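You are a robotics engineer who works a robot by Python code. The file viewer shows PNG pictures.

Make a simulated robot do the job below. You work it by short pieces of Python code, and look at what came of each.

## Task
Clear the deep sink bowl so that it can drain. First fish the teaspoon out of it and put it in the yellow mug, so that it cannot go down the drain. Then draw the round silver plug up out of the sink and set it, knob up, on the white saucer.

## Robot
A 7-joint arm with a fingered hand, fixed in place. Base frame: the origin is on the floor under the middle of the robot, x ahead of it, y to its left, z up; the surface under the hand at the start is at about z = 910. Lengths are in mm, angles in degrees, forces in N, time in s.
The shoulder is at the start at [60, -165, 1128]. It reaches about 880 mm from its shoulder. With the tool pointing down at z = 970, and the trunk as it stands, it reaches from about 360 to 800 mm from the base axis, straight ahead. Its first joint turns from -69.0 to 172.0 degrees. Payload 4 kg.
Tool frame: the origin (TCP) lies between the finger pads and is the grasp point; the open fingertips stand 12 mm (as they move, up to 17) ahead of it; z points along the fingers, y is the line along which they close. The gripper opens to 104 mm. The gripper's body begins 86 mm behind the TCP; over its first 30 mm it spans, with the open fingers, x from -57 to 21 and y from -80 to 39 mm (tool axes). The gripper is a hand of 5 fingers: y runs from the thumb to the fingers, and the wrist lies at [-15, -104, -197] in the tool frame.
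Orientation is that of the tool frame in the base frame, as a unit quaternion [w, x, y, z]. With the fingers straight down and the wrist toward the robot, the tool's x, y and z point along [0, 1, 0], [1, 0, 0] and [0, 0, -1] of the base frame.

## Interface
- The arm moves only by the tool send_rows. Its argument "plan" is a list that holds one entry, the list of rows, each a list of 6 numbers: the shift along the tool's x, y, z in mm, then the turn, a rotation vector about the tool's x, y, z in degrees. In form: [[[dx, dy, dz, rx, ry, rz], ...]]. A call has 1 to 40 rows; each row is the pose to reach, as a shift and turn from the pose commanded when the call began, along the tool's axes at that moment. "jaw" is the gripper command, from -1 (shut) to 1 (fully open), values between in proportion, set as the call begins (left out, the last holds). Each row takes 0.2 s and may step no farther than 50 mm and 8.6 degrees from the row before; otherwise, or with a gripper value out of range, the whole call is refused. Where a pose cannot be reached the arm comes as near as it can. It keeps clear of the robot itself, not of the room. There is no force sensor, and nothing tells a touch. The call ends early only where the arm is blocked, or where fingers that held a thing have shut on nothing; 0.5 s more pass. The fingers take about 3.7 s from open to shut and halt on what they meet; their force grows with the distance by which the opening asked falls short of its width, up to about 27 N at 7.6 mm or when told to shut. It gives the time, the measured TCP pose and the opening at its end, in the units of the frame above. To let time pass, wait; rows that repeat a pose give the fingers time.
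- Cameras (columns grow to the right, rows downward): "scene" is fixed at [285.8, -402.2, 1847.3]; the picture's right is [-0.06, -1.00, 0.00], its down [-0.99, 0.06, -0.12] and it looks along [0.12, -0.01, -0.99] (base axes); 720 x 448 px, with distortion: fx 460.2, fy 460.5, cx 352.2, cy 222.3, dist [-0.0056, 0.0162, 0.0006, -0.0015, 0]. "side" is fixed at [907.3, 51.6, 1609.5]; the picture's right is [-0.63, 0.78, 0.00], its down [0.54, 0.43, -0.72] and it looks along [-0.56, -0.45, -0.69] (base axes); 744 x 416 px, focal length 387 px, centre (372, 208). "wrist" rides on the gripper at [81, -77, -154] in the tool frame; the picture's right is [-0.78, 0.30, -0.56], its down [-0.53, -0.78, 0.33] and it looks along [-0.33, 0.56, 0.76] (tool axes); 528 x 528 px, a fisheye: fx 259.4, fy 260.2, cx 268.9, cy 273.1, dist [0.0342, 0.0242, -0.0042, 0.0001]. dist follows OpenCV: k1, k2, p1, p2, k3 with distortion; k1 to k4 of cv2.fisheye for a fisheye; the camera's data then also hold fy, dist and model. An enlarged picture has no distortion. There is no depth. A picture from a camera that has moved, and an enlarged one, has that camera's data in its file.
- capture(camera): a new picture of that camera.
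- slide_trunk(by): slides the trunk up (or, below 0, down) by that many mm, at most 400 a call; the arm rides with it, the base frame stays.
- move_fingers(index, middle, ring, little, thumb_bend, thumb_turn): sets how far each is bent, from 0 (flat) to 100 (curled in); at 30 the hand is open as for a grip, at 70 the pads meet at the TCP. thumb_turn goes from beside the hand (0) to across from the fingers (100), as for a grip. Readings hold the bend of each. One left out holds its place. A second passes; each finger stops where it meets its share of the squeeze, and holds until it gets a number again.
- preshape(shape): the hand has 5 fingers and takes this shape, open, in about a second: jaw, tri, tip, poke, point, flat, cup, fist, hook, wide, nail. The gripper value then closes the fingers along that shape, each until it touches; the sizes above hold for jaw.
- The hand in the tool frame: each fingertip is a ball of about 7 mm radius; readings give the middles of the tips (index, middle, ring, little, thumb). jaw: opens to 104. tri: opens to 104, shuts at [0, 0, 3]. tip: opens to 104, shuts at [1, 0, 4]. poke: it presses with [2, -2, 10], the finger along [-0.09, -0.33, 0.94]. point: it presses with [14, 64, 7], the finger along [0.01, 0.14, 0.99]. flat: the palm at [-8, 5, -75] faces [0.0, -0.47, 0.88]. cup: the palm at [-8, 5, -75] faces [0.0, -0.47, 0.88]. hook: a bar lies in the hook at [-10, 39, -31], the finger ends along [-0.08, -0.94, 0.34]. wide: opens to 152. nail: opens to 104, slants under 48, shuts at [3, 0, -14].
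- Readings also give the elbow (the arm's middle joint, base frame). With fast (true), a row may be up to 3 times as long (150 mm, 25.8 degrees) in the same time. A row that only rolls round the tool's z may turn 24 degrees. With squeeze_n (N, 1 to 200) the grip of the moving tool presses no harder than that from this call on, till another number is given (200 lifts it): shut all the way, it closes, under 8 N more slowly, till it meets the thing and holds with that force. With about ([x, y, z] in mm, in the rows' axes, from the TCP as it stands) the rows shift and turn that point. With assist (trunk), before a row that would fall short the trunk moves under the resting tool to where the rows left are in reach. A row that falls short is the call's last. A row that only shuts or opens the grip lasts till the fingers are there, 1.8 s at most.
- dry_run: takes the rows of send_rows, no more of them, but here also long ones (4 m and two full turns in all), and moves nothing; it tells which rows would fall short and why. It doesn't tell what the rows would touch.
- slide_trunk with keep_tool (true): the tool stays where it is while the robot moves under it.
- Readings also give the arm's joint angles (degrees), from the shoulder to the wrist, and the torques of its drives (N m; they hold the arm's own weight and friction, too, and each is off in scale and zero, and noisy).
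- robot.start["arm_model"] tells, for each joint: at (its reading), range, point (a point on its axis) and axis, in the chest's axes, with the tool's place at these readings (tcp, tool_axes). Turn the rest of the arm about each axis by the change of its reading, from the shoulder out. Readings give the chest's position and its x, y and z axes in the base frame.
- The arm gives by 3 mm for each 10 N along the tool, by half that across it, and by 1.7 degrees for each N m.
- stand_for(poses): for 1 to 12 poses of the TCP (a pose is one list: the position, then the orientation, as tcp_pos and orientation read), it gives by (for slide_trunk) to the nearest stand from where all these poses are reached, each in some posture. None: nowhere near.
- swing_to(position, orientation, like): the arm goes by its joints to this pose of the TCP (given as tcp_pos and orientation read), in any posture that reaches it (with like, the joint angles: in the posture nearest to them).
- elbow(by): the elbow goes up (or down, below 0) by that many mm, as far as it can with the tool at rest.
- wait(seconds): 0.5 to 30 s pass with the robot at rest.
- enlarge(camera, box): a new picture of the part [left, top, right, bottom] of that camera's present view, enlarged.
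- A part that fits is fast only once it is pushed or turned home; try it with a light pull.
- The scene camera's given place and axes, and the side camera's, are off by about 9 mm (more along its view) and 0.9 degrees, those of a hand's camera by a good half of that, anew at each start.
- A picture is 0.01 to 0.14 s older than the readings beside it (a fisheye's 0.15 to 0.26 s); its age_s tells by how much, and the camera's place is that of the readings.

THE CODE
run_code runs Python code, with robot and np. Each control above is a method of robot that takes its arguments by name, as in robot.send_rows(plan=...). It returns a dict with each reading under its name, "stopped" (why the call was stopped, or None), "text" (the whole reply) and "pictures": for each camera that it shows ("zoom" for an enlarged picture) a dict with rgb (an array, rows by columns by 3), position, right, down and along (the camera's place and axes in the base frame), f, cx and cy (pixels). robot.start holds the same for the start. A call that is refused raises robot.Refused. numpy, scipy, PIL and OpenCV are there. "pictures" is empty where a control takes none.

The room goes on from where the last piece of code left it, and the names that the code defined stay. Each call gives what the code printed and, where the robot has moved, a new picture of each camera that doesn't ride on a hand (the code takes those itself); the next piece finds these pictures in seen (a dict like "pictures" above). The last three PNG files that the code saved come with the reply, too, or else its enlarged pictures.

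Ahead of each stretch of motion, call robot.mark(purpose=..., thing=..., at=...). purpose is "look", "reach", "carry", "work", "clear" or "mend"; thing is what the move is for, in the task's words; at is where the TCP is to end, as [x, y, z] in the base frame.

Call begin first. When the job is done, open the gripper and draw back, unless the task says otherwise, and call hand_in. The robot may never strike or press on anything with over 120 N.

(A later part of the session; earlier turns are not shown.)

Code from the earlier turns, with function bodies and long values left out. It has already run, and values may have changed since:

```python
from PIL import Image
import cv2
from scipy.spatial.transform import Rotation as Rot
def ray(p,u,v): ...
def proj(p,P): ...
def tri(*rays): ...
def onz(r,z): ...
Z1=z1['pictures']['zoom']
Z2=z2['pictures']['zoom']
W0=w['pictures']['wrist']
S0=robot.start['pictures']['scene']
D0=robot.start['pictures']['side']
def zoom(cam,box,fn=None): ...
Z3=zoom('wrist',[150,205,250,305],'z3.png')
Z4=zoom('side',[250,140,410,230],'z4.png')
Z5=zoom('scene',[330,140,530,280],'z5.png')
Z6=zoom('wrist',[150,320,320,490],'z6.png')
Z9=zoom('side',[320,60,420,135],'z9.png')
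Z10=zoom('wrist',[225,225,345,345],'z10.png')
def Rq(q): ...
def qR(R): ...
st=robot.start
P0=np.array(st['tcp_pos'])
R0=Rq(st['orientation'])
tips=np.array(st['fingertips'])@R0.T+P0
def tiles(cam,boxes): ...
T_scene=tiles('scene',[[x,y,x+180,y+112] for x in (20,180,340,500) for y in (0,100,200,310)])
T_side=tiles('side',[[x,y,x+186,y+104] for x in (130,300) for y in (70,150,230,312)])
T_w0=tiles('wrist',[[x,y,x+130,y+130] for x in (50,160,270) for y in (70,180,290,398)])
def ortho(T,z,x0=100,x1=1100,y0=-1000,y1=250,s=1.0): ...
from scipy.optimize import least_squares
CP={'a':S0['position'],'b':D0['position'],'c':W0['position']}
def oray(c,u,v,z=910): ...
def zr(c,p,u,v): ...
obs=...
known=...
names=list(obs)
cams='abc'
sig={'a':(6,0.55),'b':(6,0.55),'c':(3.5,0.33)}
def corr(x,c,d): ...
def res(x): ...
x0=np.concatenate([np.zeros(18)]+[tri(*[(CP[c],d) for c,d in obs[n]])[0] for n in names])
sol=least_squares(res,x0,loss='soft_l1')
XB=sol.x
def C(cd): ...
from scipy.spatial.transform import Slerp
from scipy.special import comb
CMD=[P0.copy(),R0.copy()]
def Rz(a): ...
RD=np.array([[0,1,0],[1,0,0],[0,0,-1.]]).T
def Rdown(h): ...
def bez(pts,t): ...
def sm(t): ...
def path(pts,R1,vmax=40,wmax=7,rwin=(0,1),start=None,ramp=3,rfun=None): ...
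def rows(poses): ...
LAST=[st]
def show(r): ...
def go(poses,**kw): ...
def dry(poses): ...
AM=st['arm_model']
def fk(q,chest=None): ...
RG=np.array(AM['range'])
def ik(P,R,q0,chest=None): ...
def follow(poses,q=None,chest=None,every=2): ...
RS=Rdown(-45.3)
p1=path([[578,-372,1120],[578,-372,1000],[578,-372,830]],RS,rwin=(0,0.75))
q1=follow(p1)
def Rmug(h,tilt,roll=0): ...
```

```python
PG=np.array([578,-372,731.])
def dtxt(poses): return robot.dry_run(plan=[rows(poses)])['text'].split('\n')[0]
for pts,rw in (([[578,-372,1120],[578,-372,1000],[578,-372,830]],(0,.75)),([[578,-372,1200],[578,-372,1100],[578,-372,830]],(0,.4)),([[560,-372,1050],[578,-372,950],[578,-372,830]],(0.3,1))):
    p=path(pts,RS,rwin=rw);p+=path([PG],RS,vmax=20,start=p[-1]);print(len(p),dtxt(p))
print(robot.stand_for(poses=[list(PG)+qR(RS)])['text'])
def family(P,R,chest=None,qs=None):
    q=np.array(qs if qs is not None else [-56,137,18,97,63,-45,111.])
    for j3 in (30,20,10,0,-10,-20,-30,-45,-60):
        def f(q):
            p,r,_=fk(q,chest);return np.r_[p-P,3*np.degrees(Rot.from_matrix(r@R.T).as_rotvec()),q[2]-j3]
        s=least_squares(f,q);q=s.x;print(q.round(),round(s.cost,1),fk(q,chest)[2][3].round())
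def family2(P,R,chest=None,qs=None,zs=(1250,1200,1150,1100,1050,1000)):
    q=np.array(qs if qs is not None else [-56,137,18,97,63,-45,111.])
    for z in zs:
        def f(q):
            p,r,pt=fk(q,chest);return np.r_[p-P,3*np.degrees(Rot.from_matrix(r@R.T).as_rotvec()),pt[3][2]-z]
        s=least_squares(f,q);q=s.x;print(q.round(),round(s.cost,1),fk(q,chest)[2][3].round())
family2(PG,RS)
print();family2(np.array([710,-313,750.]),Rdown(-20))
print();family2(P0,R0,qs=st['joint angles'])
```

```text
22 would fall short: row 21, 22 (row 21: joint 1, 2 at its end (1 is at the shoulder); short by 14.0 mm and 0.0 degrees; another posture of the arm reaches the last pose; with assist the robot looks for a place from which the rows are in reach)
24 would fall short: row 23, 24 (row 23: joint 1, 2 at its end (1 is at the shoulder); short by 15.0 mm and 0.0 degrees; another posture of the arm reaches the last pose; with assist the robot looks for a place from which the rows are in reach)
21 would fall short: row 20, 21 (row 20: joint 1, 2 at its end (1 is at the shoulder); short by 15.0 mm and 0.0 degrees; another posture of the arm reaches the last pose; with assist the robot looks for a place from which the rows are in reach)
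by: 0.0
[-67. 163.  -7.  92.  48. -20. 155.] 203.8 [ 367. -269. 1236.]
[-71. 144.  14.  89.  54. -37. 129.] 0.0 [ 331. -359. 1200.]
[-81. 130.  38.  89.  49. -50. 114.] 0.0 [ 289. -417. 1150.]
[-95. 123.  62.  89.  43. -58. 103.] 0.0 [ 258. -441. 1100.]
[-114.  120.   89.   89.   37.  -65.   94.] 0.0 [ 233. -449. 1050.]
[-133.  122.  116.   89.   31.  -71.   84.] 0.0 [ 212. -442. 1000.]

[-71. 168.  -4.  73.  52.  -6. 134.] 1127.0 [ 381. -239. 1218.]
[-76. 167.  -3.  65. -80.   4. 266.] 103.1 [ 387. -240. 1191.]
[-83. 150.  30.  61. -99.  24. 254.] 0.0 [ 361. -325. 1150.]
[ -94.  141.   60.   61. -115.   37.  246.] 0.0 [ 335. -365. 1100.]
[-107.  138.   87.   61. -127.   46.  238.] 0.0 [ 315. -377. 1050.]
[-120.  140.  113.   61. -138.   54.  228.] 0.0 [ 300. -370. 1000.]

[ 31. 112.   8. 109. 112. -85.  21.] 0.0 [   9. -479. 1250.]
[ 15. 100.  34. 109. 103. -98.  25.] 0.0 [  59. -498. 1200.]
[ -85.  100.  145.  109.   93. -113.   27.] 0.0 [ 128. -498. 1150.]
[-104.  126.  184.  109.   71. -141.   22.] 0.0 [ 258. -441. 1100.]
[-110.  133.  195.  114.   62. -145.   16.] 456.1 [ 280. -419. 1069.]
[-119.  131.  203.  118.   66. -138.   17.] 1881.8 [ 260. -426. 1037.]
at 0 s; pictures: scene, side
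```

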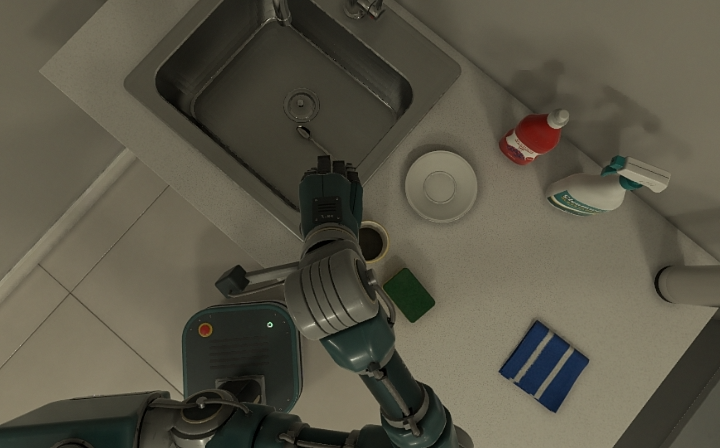

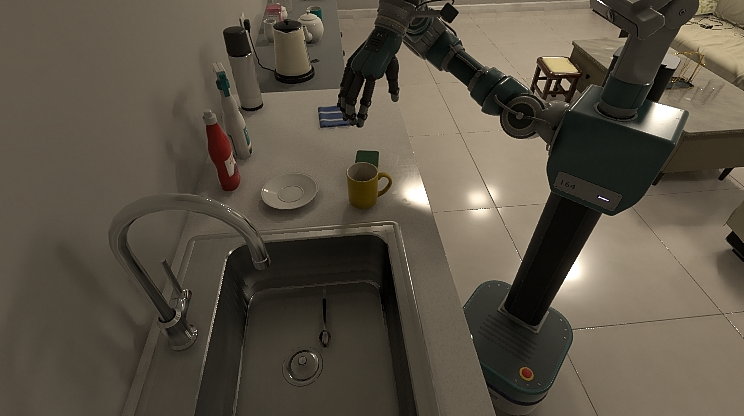

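```python
MUG=np.array([340,-440,1006.])
E1=np.array([.7071,.7071,0]);E2=np.array([.7071,-.7071,0])
def d_mug(p):
    r=np.linalg.norm(p[:,:2]-MUG[:2],axis=1)-41;h=p[:,2]-1006
    a=np.hypot(np.maximum(r,0),np.maximum(h,0))
    r=np.linalg.norm(p[:,:2]-np.array([297,-400]),axis=1)-18;h=p[:,2]-998
    return np.minimum(a,np.hypot(np.maximum(r,0),np.maximum(h,0)))
def d_counter(p):
    a=p@E1;b=p@E2;h=np.maximum(p[:,2]-912,0)
    ins=np.minimum(np.minimum(a-45,510-a),np.minimum(b-505,879-b))
    return np.hypot(np.maximum(np.maximum(ins,382-b),0),h)
th=np.linspace(0,np.pi,20);SP=np.array([720,-324,0.]);TB=np.array([846,-452,0.])
TAP=np.array([SP+[0,0,z] for z in np.arange(1105,1160,10)]+[(SP+TB)/2+(SP-TB)/2*np.cos(t)+[0,0,1160+90*np.sin(t)] for t in th]+[TB+[0,0,z] for z in np.arange(910,1160,15)])
def d_tap(p): return np.linalg.norm(p[:,None]-TAP[None],axis=2).min(1)-14
def clear(q,chest):
    P,R,pt=fk(q,chest);S=[];r=[]
    for a,b,rad in ((pt[1],pt[3],55),(pt[3],pt[4],55),(pt[4],pt[5],48),(pt[5],pt[6],48)):
        for t in np.linspace(0,1,12): S.append(a+(b-a)*t);r.append(rad)
    for c,rad in (([81,-77,-154],25),([-15,-40,-125],42),([-15,0,-95],40),([-15,30,-70],38)):
        S.append(P+R@np.array(c));r.append(rad)
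    S=np.array(S);r=np.array(r)
    return [int((f(S)-r).min()) for f in (d_mug,d_counter,d_tap)]
rng=np.random.default_rng(0)
def sols(P,R,chest,n=40):
    out=[]
    for i in range(n):
        q,e=ik(P,R,rng.uniform(RG[:,0],RG[:,1]),chest)
        if e<1: out.append(q)
    return out
ch0=np.array(st['chest position'])
for nm,P,R in (('spoon',PG,RS),('knob',np.array([710,-313,750.]),Rdown(-30))):
  for dz in (-250,-150,-70,0,80,150):
    ch=ch0+[0,0,dz];S=sols(P,R,ch,30)
    for br in (0,1):
        s=[q for q in S if (q[1]>90)==br]
        s.sort(key=lambda q:-fk(q,ch)[2][3][2])
        for q in s[:1]+s[-1:]*br: print(nm,dz,q.round(),fk(q,ch)[2][3].round(),clear(q,ch))
```

```text
spoon -250 [136. -10. 144.  99.  45.  16. 172.] [ 307. -120. 1108.] [113, 2, 225]
spoon -250 [-34. 140.  12.  99.  86. -49.  91.] [ 224. -380. 1086.] [-4, 11, 225]
spoon -250 [-66. 116.  67.  99.  63. -81.  82.] [ 213. -464.  938.] [-55, -45, 225]
spoon -150 [124.  -7. 147.  99.  95.   8. 127.] [ 350. -132. 1154.] [112, 8, 224]
spoon -150 [-46. 147.   5.  99.  75. -36. 110.] [ 280. -349. 1163.] [41, 15, 225]
spoon -150 [-48. 139.  14.  99.  71. -45. 106.] [ 264. -386. 1138.] [15, 15, 225]
spoon -70 [ 113.   52. -147.   95. -124.   53.  -72.] [ 270. -424. 1126.] [-3, 16, 225]
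spoon -70 [ -58.  147.    7.   95. -117.   35.  -57.] [ 315. -348. 1191.] [56, 16, 223]
spoon -70 [-66. 130.  30.  95.  57. -51. 109.] [ 275. -419. 1134.] [2, 16, 225]
spoon 0 [ 101.   48. -145.   89.   49.  -48.  115.] [ 294. -412. 1156.] [17, 16, 225]
spoon 80 [  90.   41. -147.   79. -135.   41.  -55.] [ 323. -381. 1189.] [44, 16, 222]
spoon 150 [  78.   -3.  147.   66.    1.  -10. -120.] [ 390. -160. 1193.] [113, 13, 213]
knob -250 [122. -11. 139.  69.  48.  33. 172.] [ 353. -112. 1044.] [200, 27, 133]
knob -250 [-55. 147.  35.  69.  97. -50.  62.] [ 310. -341. 1030.] [-1, 15, 133]
knob -250 [-66. 139.  59.  69.  80. -62.  62.] [ 309. -375.  977.] [-45, -21, 133]
knob -150 [115.  -8. 147.  70.  46.  20. 172.] [ 374. -131. 1107.] [193, 48, 132]
knob -150 [-65. 147.  33.  70.  88. -42.  73.] [ 331. -341. 1087.] [39, 65, 133]
knob -150 [-65. 147.  34.  70.  88. -42.  72.] [ 331. -341. 1087.] [38, 66, 132]
knob -70 [ 106.   -7.  147.   67. -124.  -15.  -16.] [ 391. -136. 1134.] [204, 55, 133]
knob 0 [  97.   29. -147.   60.   78.  -32.   85.] [ 364. -318. 1146.] [94, 74, 132]
knob 80 [  84.   24. -147.   48.   78.  -26.   86.] [ 373. -293. 1160.] [116, 73, 132]
knob 150 [  70.   17. -147.   26.  -85.   22. -109.] [ 363. -253. 1149.] [129, 67, 133]
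at 0 s; pictures: none, as the robot has not moved
```

```python
robot.mark(purpose='reach',thing='teaspoon',at=[578,-372,735])
r=robot.preshape(shape='nail');show(r)
p=path([[578,-372,1130],[578,-372,1020],[578,-372,870]],RS,rwin=(0,0.8))
rA=go(p,jaw=-1+2*22/104)
print(clear(rA['joint angles'],rA['chest position']))
WA=robot.capture(camera='wrist')['pictures']['wrist'];Image.fromarray(WA['rgb']).save('w.png')
```

```text
stopped None
time 0.9
tcp_pos [371.1, -368.3, 1218.3]
orientation [-0.001, 0.707, 0.707, 0.0]
grip_width 103.6
bend [31.0, 90.0, 92.0, 92.0, 30.0, 97.0]
fingertips [[0.0, 58.1, 2.8], [-8.6, -3.9, -43.6], [-25.4, -8.1, -50.1], [-36.4, -9.7, -55.7], [0.2, -58.9, 2.2]]
joint angles [28.2, 108.4, 14.5, 109.7, 108.8, -88.7, 23.1]
joint torques [4.42, 8.21, 4.24, -3.65, -0.31, 0.7, 0.02]
elbow [21.8, -489.2, 1236.6]
chest position [1.5, -4.3, 1128.0]
stopped None
time 4.7
tcp_pos [578.1, -371.5, 868.7]
orientation [0.0, 0.925, 0.38, 0.002]
grip_width 21.7
bend [72.0, 93.0, 95.0, 96.0, 50.0, 100.0]
fingertips [[2.9, 18.3, -14.5], [-8.9, -4.0, -46.9], [-24.5, -6.5, -55.8], [-36.1, -7.9, -62.2], [1.6, -18.9, -14.6]]
joint angles [-51.2, 133.4, 21.0, 99.8, 66.1, -50.6, 105.6]
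joint torques [17.99, 4.24, 3.81, -2.96, -0.5, -0.33, -0.01]
elbow [257.3, -407.3, 1265.4]
chest position [2.9, -3.4, 1127.8]
err [ 0.1  0.5 -1.3] [ 0.09 -0.21 -0.03]
[105, 55, 136]
at 5 s; pictures: scene, side, w.png
```

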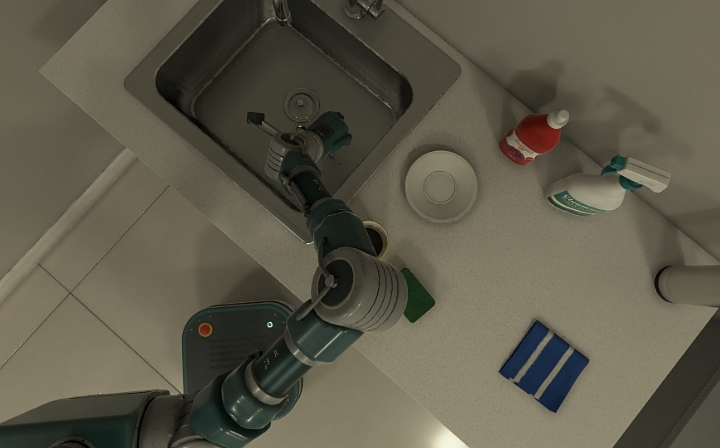

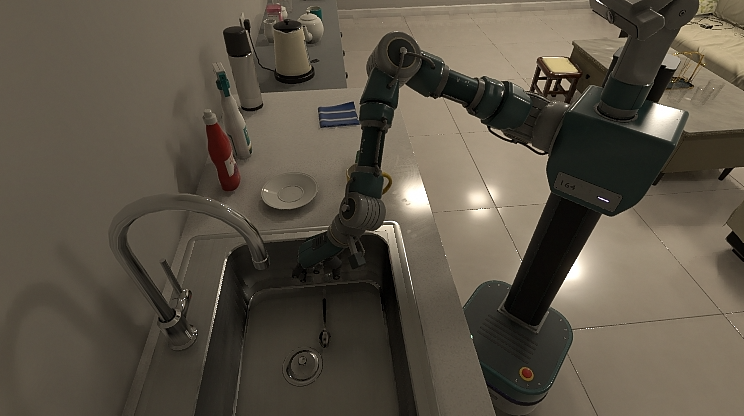

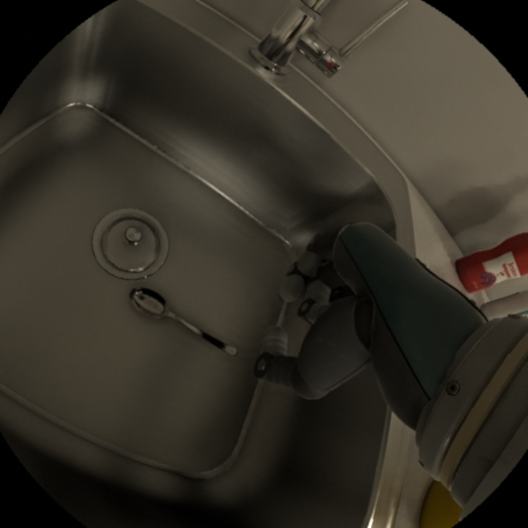

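```python
A1=zoom('wrist',[120,260,250,390],'z1.png')
A2=zoom('wrist',[85,198,177,290],'z2.png')
A3=zoom('wrist',[240,0,360,120],'z3.png')
A4=zoom('wrist',[230,260,350,380])
A5=zoom('side',[280,235,400,305])
A6=zoom('scene',[240,85,380,175])
```

```text
at 5 s; pictures: z1.png, z2.png, z3.png
```

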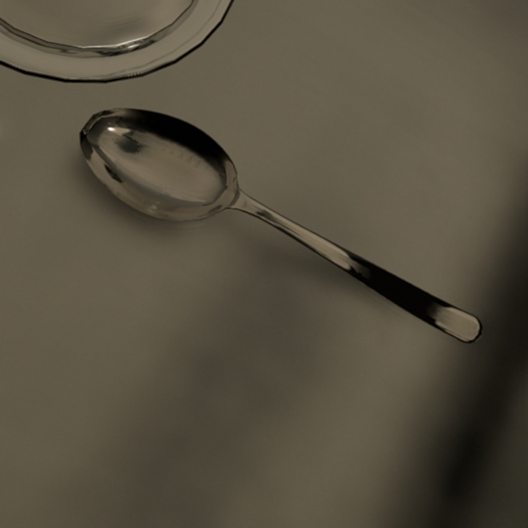

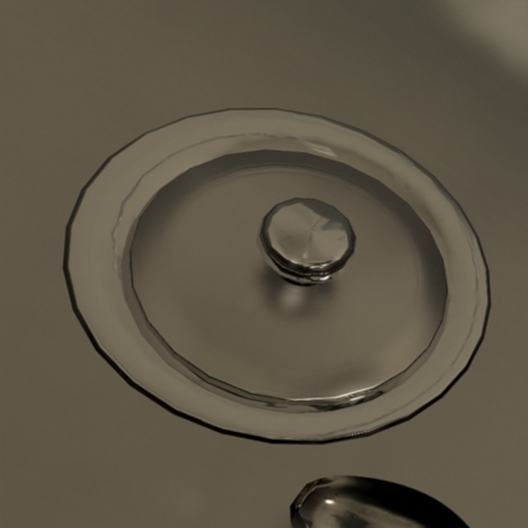

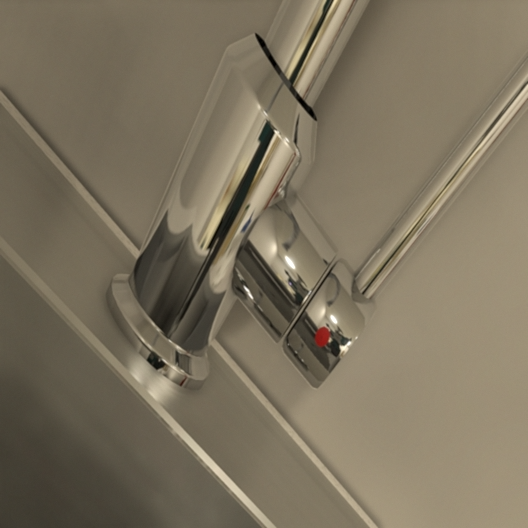

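```python
from PIL import ImageDraw
def tipsB(r): return np.array(r['fingertips'])@Rq(r['orientation']).T+np.array(r['tcp_pos'])
def gam(a,g=0.7): return (255*(a/255.)**g).astype(np.uint8)
for n,p in (('z1',A4),('z2',A5),('z3',A6)):
    Image.fromarray(gam(p['rgb'])).save(n+'.png');print(proj(p,tipsB(rA)))
```

```text
[[229.79 140.46]
 [385.33 247.2 ]
 [504.26 302.22]
 [594.63 341.7 ]
 [174.46 339.  ]]
[[188.38 281.92]
 [239.07 199.75]
 [243.36 151.71]
 [245.36 116.84]
 [286.39 270.65]]
[[478.7  241.44]
 [461.13 274.95]
 [484.24 297.59]
 [502.52 314.08]
 [423.27 306.06]]
at 5 s; pictures: z1.png, z2.png, z3.png
```

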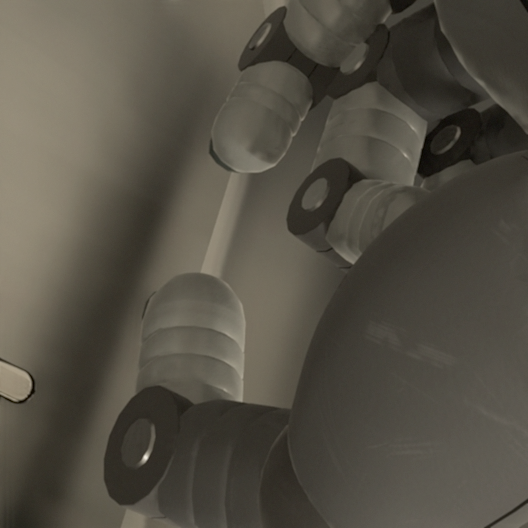

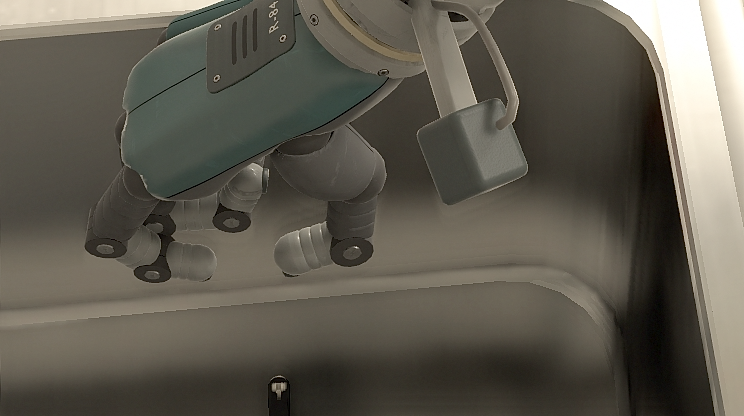

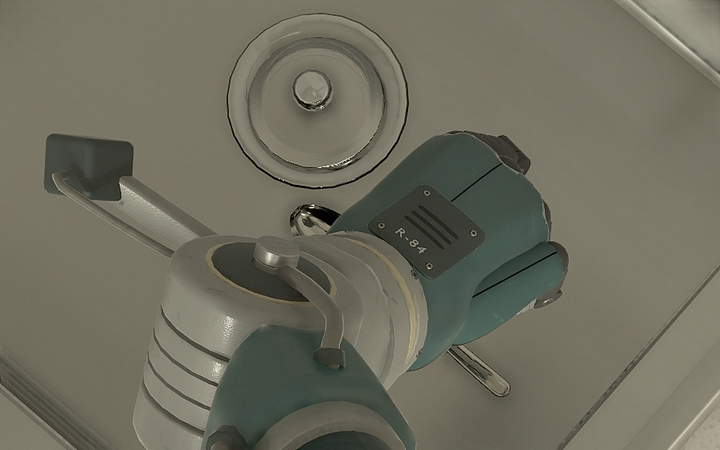

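```python
RA=Rq(rA['orientation'])
def ob(c,p,u,v,R=None):
    o,d=ray(p,u,v);return (c,o,d,np.eye(3) if R is None else R)
def old(cd): return (cd[0],CP[cd[0]],cd[1],R0 if cd[0]=='c' else np.eye(3))
OBS={n:[old(o) for o in v] for n,v in obs.items() if n not in('led',)}
KN=[(P,old(o)) for P,o in known]
OBS['knob'].append(ob('c',A2,310,232,RA))
OBS['stip'].append(ob('c',A1,86,123,RA))
OBS['sneck'].append(ob('c',A1,235,198,RA))
OBS['send']+= [ob('c',A1,480,332,RA),ob('a',A6,507,394)]
OBS['red'].append(ob('c',A3,322,337,RA))
tA=tipsB(rA)
KN+=[(tA[0],ob('c',A4,247,137,RA)),(tA[4],ob('c',A4,194,322,RA)),(tA[0],ob('b',A5,199,263)),(tA[4],ob('b',A5,296,253))]
def cor(x,o):
    c,p,d,R=o;i=cams.index(c)*6
    return p+R@x[i:i+3],Rot.from_rotvec(R@np.radians(x[i+3:i+6])).apply(d)
def BA():
    global XB,PT
    names=list(OBS)
    def res(x):
        r=[]
        for i,c in enumerate(cams):
            r+=list(x[6*i:6*i+3]/sig[c][0])+list(x[6*i+3:6*i+6]/sig[c][1])
        for j,n in enumerate(names):
            P=x[18+3*j:21+3*j]
            for o_ in OBS[n]:
                o,dd=cor(x,o_);v=P-o;r+=list(np.cross(v,dd)/(0.4+0.0007*np.linalg.norm(v)))
            if n=='corner': r.append((P[2]-910)/6)
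        for P,o_ in KN:
            o,dd=cor(x,o_);r+=list(np.cross(P-o,dd)/1.0)
        return np.array(r)
    x0=np.concatenate([np.zeros(18)]+[tri(*[o[1:3] for o in OBS[n]])[0] for n in names])
    sol=least_squares(res,x0,loss='soft_l1');XB=sol.x
    print(sol.cost,XB[:18].reshape(3,6));PT={}
    for n in names: PT[n]=tri(*[cor(XB,o) for o in OBS[n]])[0];print(n,tri(*[cor(XB,o) for o in OBS[n]]))
    print([round(float(np.linalg.norm(np.cross(P-cor(XB,o)[0],cor(XB,o)[1]))),1) for P,o in KN])
BA()
def fix(c,p,R=None):
    R=np.eye(3) if R is None else R;i=cams.index(c)*6;q=dict(p);M=Rot.from_rotvec(R@np.radians(XB[i+3:i+6]))
    q['position']=p['position']+R@XB[i:i+3]
    for k in('right','down','along'): q[k]=M.apply(p[k])
    return q
# flange ring fit
ring=[(fix('c',A2,RA),[(64,265),(68,223),(110,158),(240,108),(377,130),(470,220),(490,297),(454,390),(326,443),(222,433),(130,380)]),
      (fix('a',Z1),[(195,157),(358,158),(275,79),(277,237)]),(fix('b',Z2),[(230,313),(383,300),(313,233),(297,383)]),(fix('c',Z3,R0),[(193,168),(347,196),(255,112),(285,253)])]
def fitring(ring,x0):
    s=least_squares(lambda x:[np.linalg.norm(onz(ray(p,u,v),x[2])[:2]-x[:2])-x[3] for p,l in ring for u,v in l],x0);return s.x,s.fun
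print(fitring(ring,[710,-313,739,42]))
```

```text
14.953241991843525 [[ 1.35  2.43  9.21 -0.32  0.54 -0.84]
 [-0.32  0.81 -3.86 -0.08 -0.45  0.04]
 [ 1.08 -1.88  1.26  0.4   0.1   0.03]]
corner (array([760.12, 220.76, 912.95]), [0.5, 0.5])
drain (array([ 710.78, -312.9 ,  738.83]), [0.3, 0.6, 0.8])
knob (array([ 707.72, -313.  ,  765.2 ]), [0.1, 0.2, 0.1, 0.2])
stip (array([ 651.6 , -299.03,  749.66]), [2.0, 0.9, 0.5, 0.8])
sneck (array([ 618.37, -331.42,  751.76]), [1.3, 0.3, 1.0, 0.3])
send (array([ 552.28, -396.64,  744.28]), [0.3, 0.3, 0.3, 0.2])
saucer (array([ 445.59, -600.73,  918.48]), [0.4, 0.4])
sp1 (array([ 213.66, -562.77,  944.22]), [0.7, 0.1, 0.6])
sp2 (array([ 178.73, -516.28,  943.5 ]), [0.2, 0.7, 0.7])
sp3 (array([ 285.55, -512.86,  935.57]), [0.4, 0.4])
skR (array([ 696.84, -673.63,  912.63]), [0.8, 0.2, 0.8])
skB (array([ 347.88, -322.55,  910.43]), [0.7, 0.7])
skL (array([718.27,  44.83, 914.57]), [0.2, 0.2])
red (array([ 799.91, -487.13,  964.09]), [0.9, 1.0, 0.5, 0.2])
estop (array([128.12, 107.45, 247.43]), [1.3, 1.4, 0.2])
towel (array([ 157.88, -769.63,  915.35]), [0.4, 0.4, 0.4])
[0.3, 0.9, 0.6, 1.2, 0.7, 0.7, 1.7, 0.4, 0.5, 0.2]
(array([ 709.73, -313.39,  741.78,   45.68]), array([ 0.1 ,  0.04, -0.33, -0.41,  1.64,  0.06, -0.04,  1.24,  0.59,
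        0.66, -0.22, -0.09, -0.53, -0.16, -0.19, -0.14, -0.28, -0.77,
        0.2 ,  0.11, -0.19, -0.29, -0.98]))
at 5 s; pictures: none, as the robot has not moved
```

```python
e=PT['send'];ax=PT['sneck']-e;ax[2]=0;ax/=np.linalg.norm(ax);nrm=np.array([ax[1],-ax[0],0]);print(np.degrees(np.arctan2(ax[1],ax[0])))
A1f=fix('c',A1,RA)
def onplane(r,P,n): o,d=r;return o+d*((P-o)@n)/(d@n)
for (a,b) in (((473,316),(463,341)),((432,295),(421,319)),((390,272),(379,293)),((350,251),(341,268)),((300,225),(293,239)),((265,207),(260,218))):
    m=onplane(ray(A1f,(a[0]+b[0])/2,(a[1]+b[1])/2),e,nrm)
    print(round((m-e)@ax,1),m,'width',round((onz(ray(A1f,*a),m[2])-onz(ray(A1f,*b),m[2]))@nrm,1))
rB=robot.slide_trunk(by=-50);show(rB);LAST[0]=rB;CMD[0]=CMD[0]+[0,0,-50]
B1=zoom('wrist',[80,240,270,430],'z1.png')
B2=zoom('wrist',[45,170,160,285],'z2.png')
```

```text
44.6172069545547
3.9 [ 555.09 -393.87  742.36] width 9.0
20.7 [ 567.03 -382.08  742.31] width 8.7
38.3 [ 579.52 -369.76  745.03] width 7.6
53.8 [ 590.59 -358.83  747.67] width 6.0
71.9 [ 603.43 -346.17  749.5 ] width 4.8
83.9 [ 612.02 -337.69  751.1 ] width 3.6
stopped None
time 5.9
tcp_pos [576.2, -369.9, 820.6]
orientation [0.0, 0.925, 0.38, 0.002]
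grip_width 21.7
bend [72.0, 93.0, 95.0, 96.0, 50.0, 100.0]
fingertips [[2.9, 18.3, -14.5], [-8.9, -4.0, -46.9], [-24.5, -6.5, -55.8], [-36.1, -7.9, -62.2], [1.6, -18.9, -14.6]]
joint angles [-51.1, 133.4, 21.0, 99.9, 66.1, -50.6, 105.7]
joint torques [17.05, 4.76, 4.0, -3.49, -0.72, -0.11, 0.1]
elbow [257.8, -405.8, 1215.0]
chest position [3.4, -4.6, 1078.6]
at 6 s; pictures: scene, side, z1.png, z2.png
```

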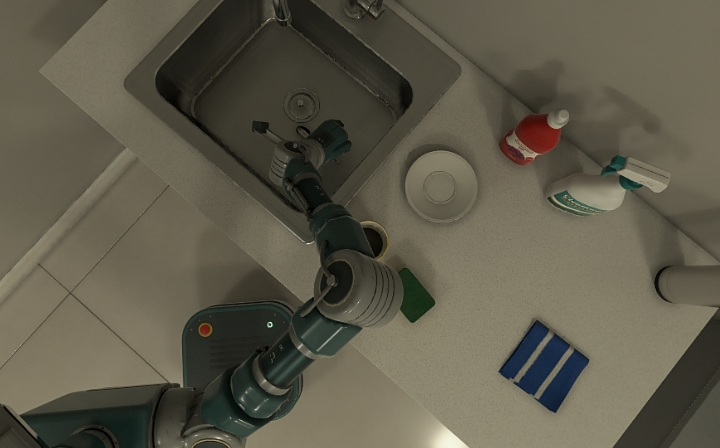

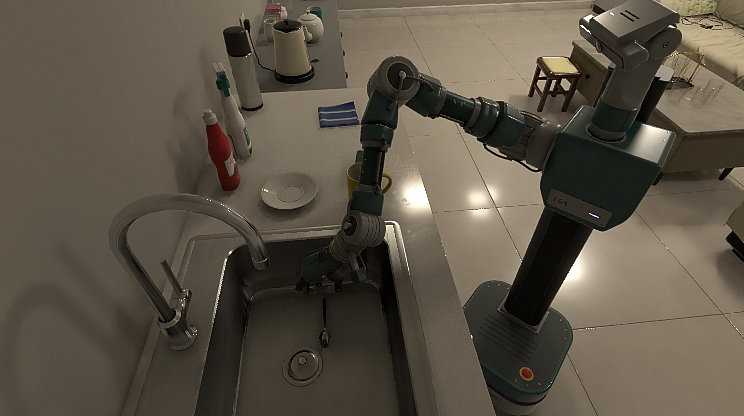

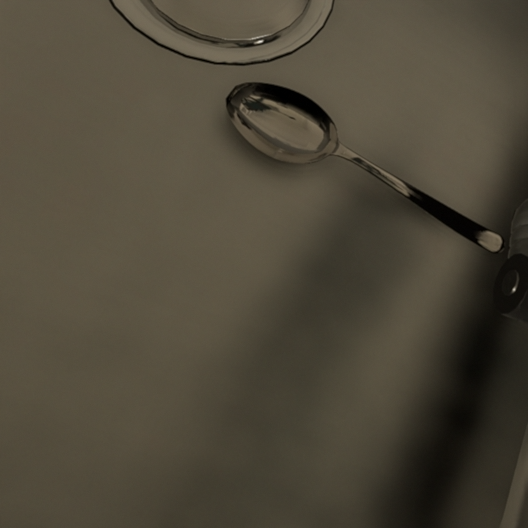

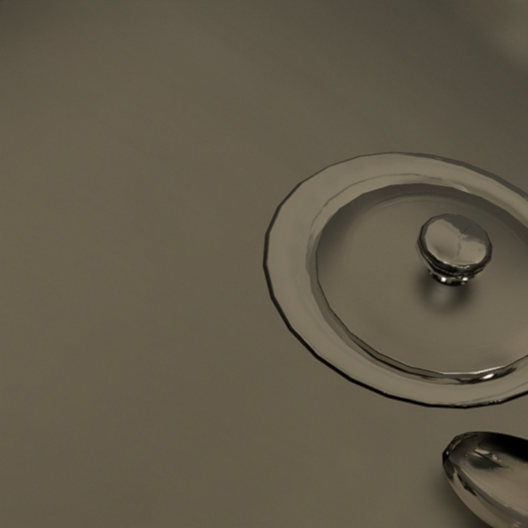

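```python
RB=Rq(rB['orientation'])
for n,p,uv in (('sneck',B1,(336,148)),('send',B1,(502,245)),('knob',B2,(457,238))):
    print(n,onz(ray(fix('c',p,RB),*uv),PT[n][2]),PT[n])
def axes(q):
    R=np.eye(3);out=[]
    for i in range(7):
        a=np.array(AM['axis'][i]);a=a/np.linalg.norm(a);out.append(np.array(st['chest axes']).T@R@a)
        R=R@Rot.from_rotvec(a*np.radians(q[i]-AM['at'][i])).as_matrix()
    return np.array(out)
qB=np.array(rB['joint angles']);chB=rB['chest position']
pf,_,pt=fk(qB,chB);off=CMD[0]-pf;print(off,pt[5]+off,axes(qB)[4:])
qG,_=ik(np.array([576,-373,733.])-off,RS,qB,chB);print(qG,fk(qG,chB)[2]+off,axes(qG)[4:],clear(qG,chB))
def cyl(c,a,r,h):
    u=np.cross(a,[0,0,1]);u/=np.linalg.norm(u);v=np.cross(a,u);t=np.linspace(0,2*np.pi,40)
    return [c+a*k+r*(np.outer(np.cos(t),u)+np.outer(np.sin(t),v)) for k in h]
def overlay(p,curves,fn,g=0.7):
    im=Image.fromarray(gam(p['rgb'],g));d=ImageDraw.Draw(im)
    for c in curves:
        uv=proj(p,c)
        if len(uv)>1: d.line([tuple(x) for x in uv],fill=(255,0,0))
        else: d.ellipse([uv[0][0]-2,uv[0][1]-2,uv[0][0]+2,uv[0][1]+2],outline=(255,0,0))
    im.save(fn)
cv=cyl(pt[5]+off,axes(qB)[5],40,(-40,0,40))
overlay(fix('b',zoom('side',[290,170,440,300])),cv,'z1.png')
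overlay(fix('a',zoom('scene',[230,105,370,225])),cv,'z2.png')
```

```text
sneck [ 617.   -329.79  751.76] [ 618.37 -331.42  751.76]
send [ 551.64 -394.93  744.28] [ 552.28 -396.64  744.28]
knob [ 707.17 -311.83  765.2 ] [ 707.72 -313.    765.2 ]
[-0.04 -4.27 -2.91] [ 492.58 -307.62 1016.35] [[ 0.69  0.37 -0.63]
 [ 0.73 -0.36  0.59]
 [ 0.43 -0.43 -0.79]]
[-64.95 135.01  22.94  95.3   56.35 -46.21 115.87] [[  62.54  -99.59 1075.6 ]
 [  62.56 -169.59 1075.6 ]
 [ 127.86 -241.62 1106.22]
 [ 293.11 -404.43 1163.07]
 [ 366.24 -383.24 1091.73]
 [ 491.9  -309.34  930.16]
 [ 515.16 -332.87  886.25]] [[ 0.58  0.34 -0.74]
 [ 0.82 -0.2   0.54]
 [ 0.42 -0.43 -0.8 ]] [26, 14, 224]
at 6 s; pictures: z1.png, z2.png
```

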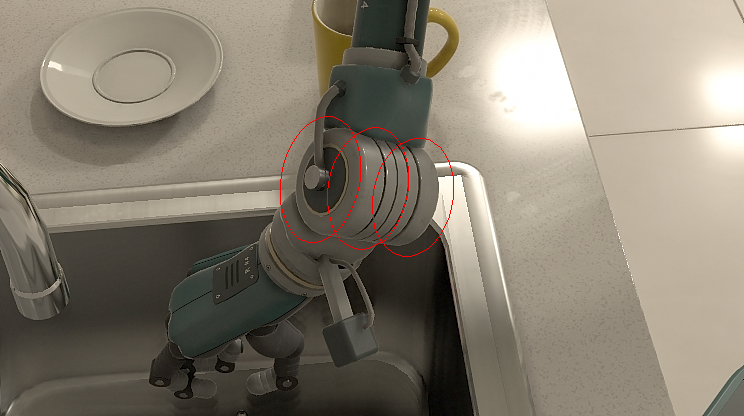

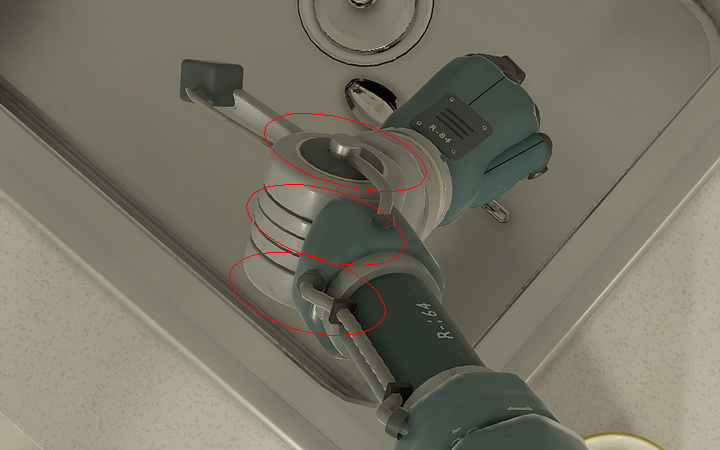

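```python
robot.mark(purpose='reach',thing='teaspoon',at=[574,-376,733])
p=path([[574,-376.2,743]],RS,vmax=26)
print(dtxt(p+[(np.array([574,-376.2,729]),RS)]))
rC=go(p);print(clear(rC['joint angles'],rC['chest position']))
C1=zoom('wrist',[190,240,350,400]);Image.fromarray(gam(C1['rgb'])).save('z1.png')
C2=zoom('side',[280,280,380,350]);Image.fromarray(gam(C2['rgb'])).save('z2.png')
WC=robot.capture(camera='wrist')['pictures']['wrist'];Image.fromarray(gam(WC['rgb'])).save('w.png')
```

```text
every row is in reach
stopped None
time 7.4
tcp_pos [575.1, -373.2, 742.7]
orientation [0.0, 0.925, 0.38, 0.002]
grip_width 21.7
bend [72.0, 93.0, 95.0, 96.0, 50.0, 100.0]
fingertips [[2.9, 18.3, -14.5], [-8.9, -4.0, -46.9], [-24.5, -6.5, -55.8], [-36.1, -7.9, -62.2], [1.6, -18.9, -14.6]]
joint angles [-63.1, 134.3, 22.4, 96.4, 56.5, -46.7, 115.4]
joint torques [18.53, 2.96, 3.27, -2.98, -0.64, -0.34, 0.05]
elbow [285.0, -401.4, 1167.9]
chest position [3.7, -4.7, 1078.6]
err [ 1.1  3.  -0.3] [ 0.09 -0.21 -0.03]
[28, 17, 218]
at 7 s; pictures: scene, side, z1.png, z2.png, w.png
```

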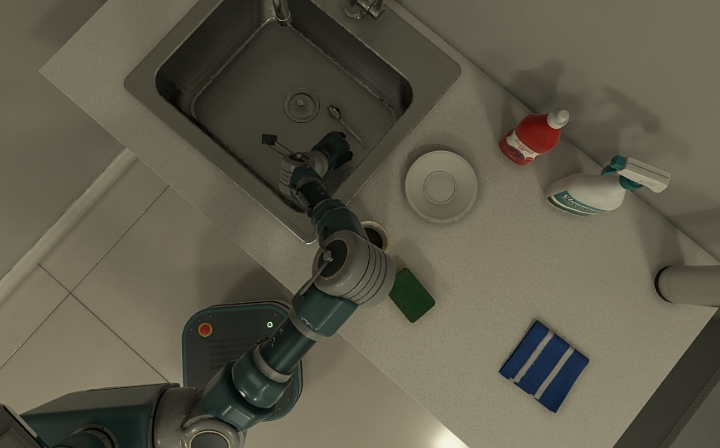

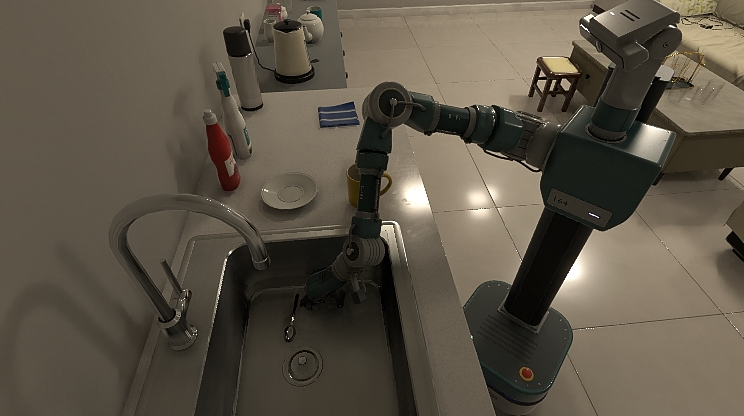

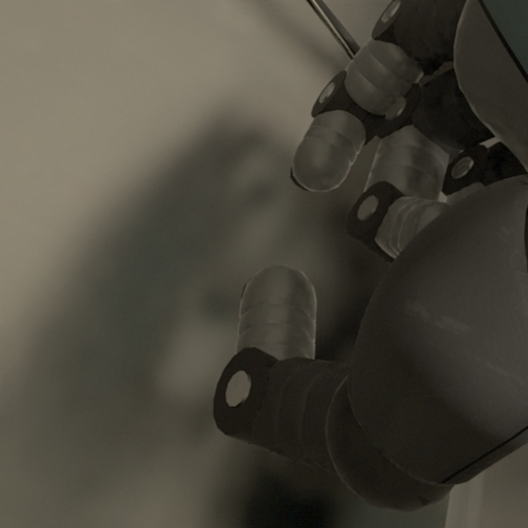

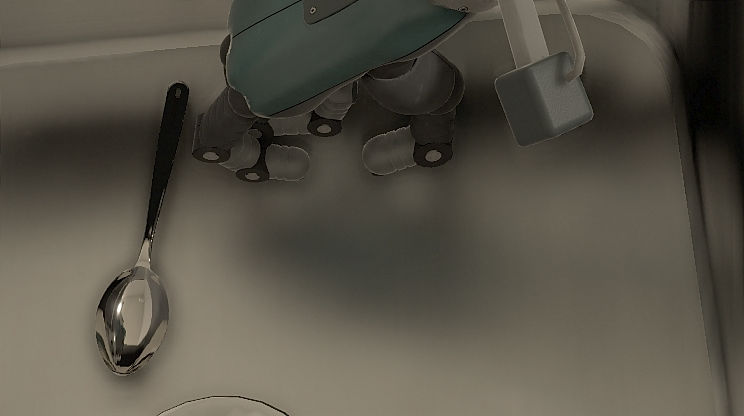

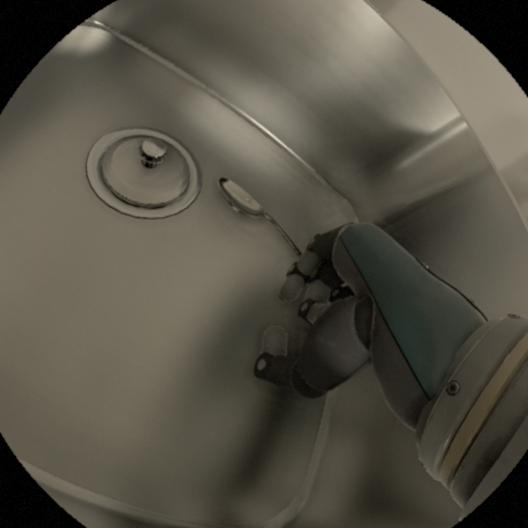

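```python
RC=Rq(rC['orientation'])
C3=zoom('wrist',[205,160,325,280]);Image.fromarray(gam(C3['rgb'])).save('z1.png')
C4=zoom('side',[240,285,364,355]);Image.fromarray(gam(C4['rgb'])).save('z2.png')
C5=zoom('scene',[280,85,400,160]);Image.fromarray(gam(C5['rgb'])).save('z3.png')
C6=zoom('wrist',[80,110,210,240])
```

```text
at 7 s; pictures: z1.png, z2.png, z3.png
```

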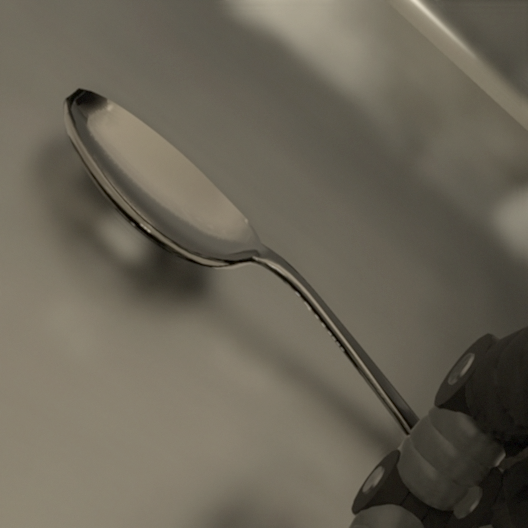

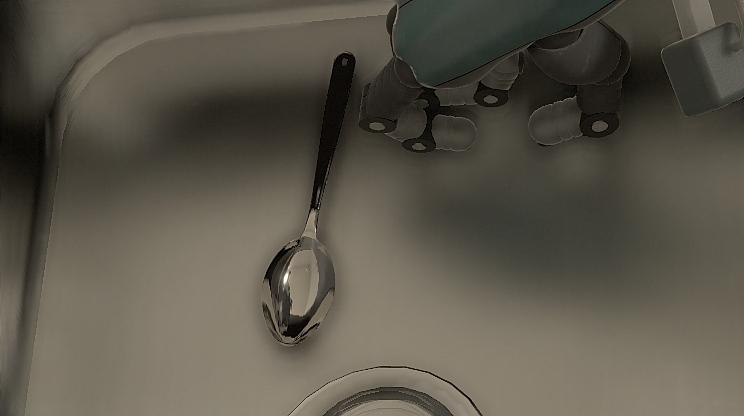

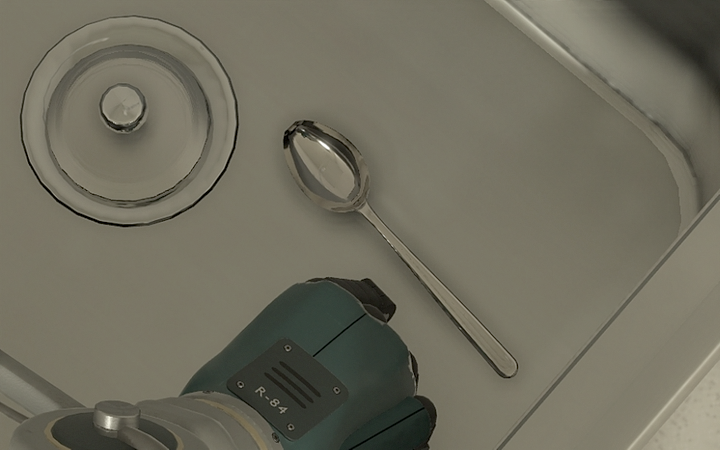

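```python
OBS['tip2']=[ob('c',C3,72,93,RC),ob('b',C4,287,346),ob('a',C5,291,124)]
OBS['neck2']=[ob('c',C3,259,252,RC),ob('b',C4,309,236),ob('a',C5,362,206)]
OBS['end2']=[ob('b',C4,346,52),ob('a',C5,514,376)]
tC=tipsB(rC)
KN+=[(tC[0],ob('b',C4,459,134)),(tC[4],ob('b',C4,549,125))]
BA()
e=PT['end2'];ax=PT['neck2']-e;ax[2]=0;ax/=np.linalg.norm(ax);hd=np.degrees(np.arctan2(ax[1],ax[0]));print(hd,e+32*ax, e@E1,e@E2)
Image.fromarray(gam(C6['rgb'])).save('z1.png')
```

```text
40.550456279413446 [[ 2.69  0.43  9.57 -0.19  0.66 -0.85]
 [-0.1   0.35 -1.52  0.05 -0.52  0.03]
 [ 0.76 -1.81  0.99  0.47  0.18  0.08]]
corner (array([759.69, 220.64, 913.6 ]), [0.7, 0.7])
drain (array([ 710.94, -312.61,  736.7 ]), [0.6, 0.8, 0.7])
knob (array([ 707.94, -312.86,  763.52]), [0.8, 0.4, 0.2, 0.8])
stip (array([ 651.69, -298.8 ,  747.78]), [1.4, 0.9, 0.4, 0.7])
sneck (array([ 618.31, -331.27,  749.96]), [1.5, 0.4, 1.2, 0.3])
send (array([ 551.96, -396.57,  742.66]), [0.5, 0.4, 0.7, 0.8])
saucer (array([ 445.17, -601.08,  916.91]), [0.1, 0.1])
sp1 (array([ 212.83, -563.11,  942.81]), [0.7, 0.2, 0.6])
sp2 (array([ 177.82, -516.53,  942.12]), [0.2, 0.6, 0.5])
sp3 (array([ 284.89, -512.9 ,  934.88]), [0.3, 0.3])
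skR (array([ 696.8 , -674.23,  910.93]), [1.0, 0.7, 0.9])
skB (array([ 347.47, -322.31,  909.5 ]), [0.6, 0.6])
skL (array([717.6 ,  44.61, 915.23]), [0.3, 0.3])
red (array([ 799.83, -487.47,  963.37]), [1.5, 1.5, 0.5, 0.4])
estop (array([125.91, 110.91, 242.34]), [1.4, 1.2, 0.2])
towel (array([ 156.83, -770.38,  913.48]), [0.4, 0.6, 0.8])
tip2 (array([ 698.66, -377.96,  740.29]), [4.1, 3.6, 4.0])
neck2 (array([ 660.46, -405.67,  743.18]), [3.0, 2.9, 3.4])
end2 (array([ 586.35, -463.03,  740.67]), [1.5, 1.5])
[0.3, 0.7, 0.8, 1.1, 0.9, 0.6, 1.9, 0.4, 0.5, 0.9, 0.8, 0.4]
37.74131026142059 [ 611.66 -443.45  740.67] 87.199280145815 742.0208149401969
at 7 s; pictures: z1.png
```

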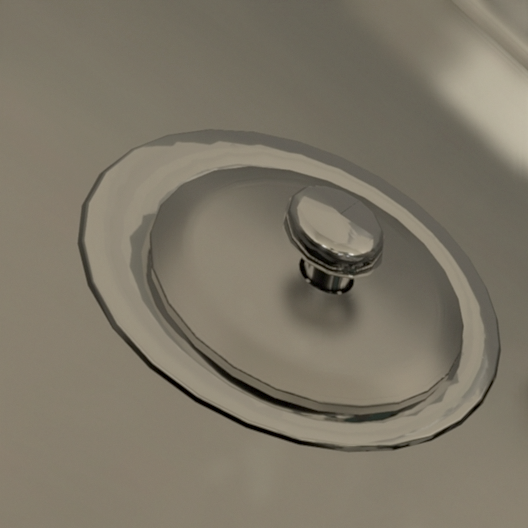

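```python
N2={k:OBS.pop(k) for k in ('tip2','neck2','end2')}
import io,contextlib
with contextlib.redirect_stdout(io.StringIO()): BA()
print(XB[:18].reshape(3,6),PT['knob'],PT['send'])
for k,z in (('tip2',PT['stip'][2]),('neck2',PT['sneck'][2]),('end2',PT['send'][2])):
    for o in N2[k]: print(k,o[0],onz(cor(XB,o),z))
print('C2 end',onz(ray(fix('b',C2),179,82),PT['send'][2]))
print('knob from C6',onz(ray(fix('c',C6,RC),338,220),PT['knob'][2]))
for p in (C2,C3,C4,C5,C6): print({k:v for k,v in p.items() if k!='rgb'})
C3=zoom('wrist',[205,160,325,280]);Image.fromarray(gam(C3['rgb'])).save('z1.png')
C4=zoom('side',[240,285,364,355]);Image.fromarray(gam(C4['rgb'])).save('z2.png')
C5=zoom('scene',[280,85,400,160]);Image.fromarray(gam(C5['rgb'])).save('z3.png')
print(robot.capture(camera='side')['text'])
```

```text
[[ 1.16  2.2   9.87 -0.29  0.54 -0.85]
 [-0.35  0.47 -2.87 -0.02 -0.49  0.04]
 [ 1.24 -2.09  1.14  0.39  0.13  0.05]] [ 707.96 -312.76  764.84] [ 552.34 -396.43  743.84]
tip2 c [ 690.14 -366.07  749.26]
tip2 b [ 696.88 -375.78  749.26]
tip2 a [ 700.23 -380.49  749.26]
neck2 c [ 654.86 -393.79  751.34]
neck2 b [ 659.39 -403.22  751.34]
neck2 a [ 662.25 -407.17  751.34]
end2 b [ 586.16 -460.36  743.84]
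end2 a [ 587.72 -464.3   743.84]
C2 end [ 586.44 -460.45  743.84]
knob from C6 [ 705.76 -311.44  764.84]
{'position': array([ 907.3,   51.6, 1609.5]), 'right': array([-0.63,  0.78,  0.  ]), 'down': array([ 0.54,  0.43, -0.72]), 'along': array([-0.56, -0.45, -0.69]), 'f': 2299.3, 'cx': 621.6, 'cy': -427.9, 'age_s': 0.099}
{'position': array([ 578.3, -261.9,  896.9]), 'right': array([-0.35, -0.76,  0.56]), 'down': array([-0.93,  0.18, -0.33]), 'along': array([ 0.15, -0.63, -0.76]), 'f': 1058.5, 'cx': 281.5, 'cy': 498.2, 'age_s': 0.19}
{'position': array([ 907.3,   51.6, 1609.5]), 'right': array([-0.63,  0.78,  0.  ]), 'down': array([ 0.54,  0.43, -0.72]), 'along': array([-0.56, -0.45, -0.69]), 'f': 2299.3, 'cx': 788.0, 'cy': -457.6, 'age_s': 0.099}
{'position': array([ 285.8, -402.2, 1847.3]), 'right': array([-0.06, -1.  ,  0.  ]), 'down': array([-0.99,  0.06, -0.12]), 'along': array([ 0.12, -0.01, -0.99]), 'f': 2756.8, 'cx': 432.4, 'cy': 822.9, 'age_s': 0.078}
{'position': array([ 578.3, -261.9,  896.9]), 'right': array([-0.35, -0.76,  0.56]), 'down': array([-0.93,  0.18, -0.33]), 'along': array([ 0.15, -0.63, -0.76]), 'f': 690.7, 'cx': 687.8, 'cy': 604.8, 'age_s': 0.19}
taken
at 7 s; pictures: z1.png, z2.png, z3.png
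```

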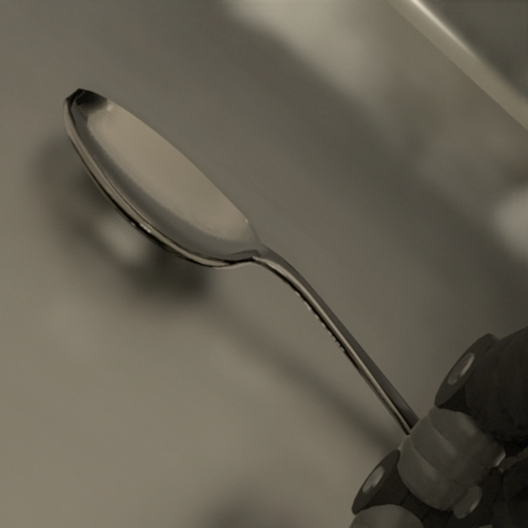

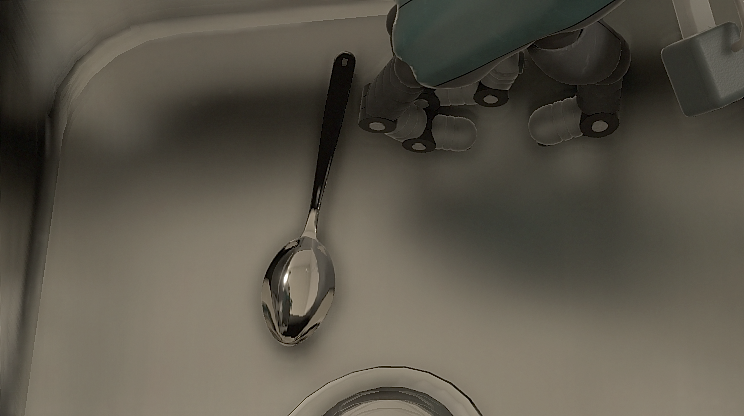

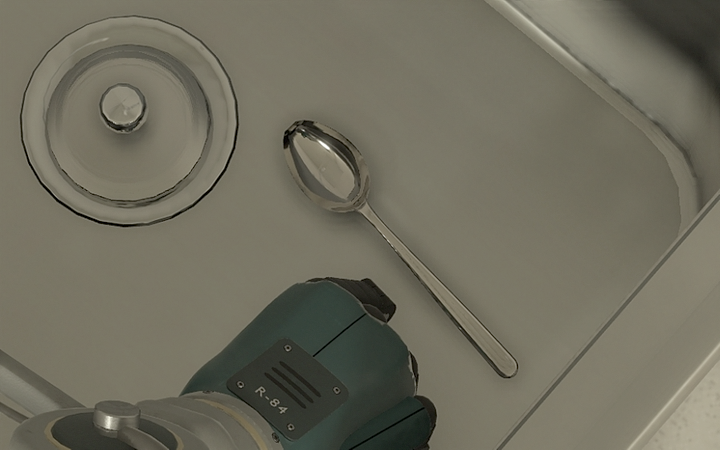

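```python
rD=robot.wait(seconds=0.6);show(rD);LAST[0]=rD;RDd=Rq(rD['orientation'])
C3=zoom('wrist',[205,150,325,270]);Image.fromarray(gam(C3['rgb'])).save('z1.png')
C4=zoom('side',[240,285,364,355]);Image.fromarray(gam(C4['rgb'])).save('z2.png')
C5=zoom('scene',[280,85,400,160]);Image.fromarray(gam(C5['rgb'])).save('z3.png')
```

```text
stopped None
time 8.0
tcp_pos [575.3, -373.5, 742.7]
orientation [0.0, 0.925, 0.38, 0.002]
grip_width 21.7
bend [72.0, 93.0, 95.0, 96.0, 50.0, 100.0]
fingertips [[2.9, 18.3, -14.5], [-8.9, -4.0, -46.9], [-24.5, -6.5, -55.8], [-36.1, -7.9, -62.2], [1.6, -18.9, -14.6]]
joint angles [-63.1, 134.3, 22.4, 96.3, 56.5, -46.7, 115.3]
joint torques [18.43, 3.19, 3.4, -2.74, -0.57, -0.36, 0.04]
elbow [285.0, -401.4, 1167.9]
chest position [3.7, -4.7, 1078.6]
at 8 s; pictures: scene, side, z1.png, z2.png, z3.png
```

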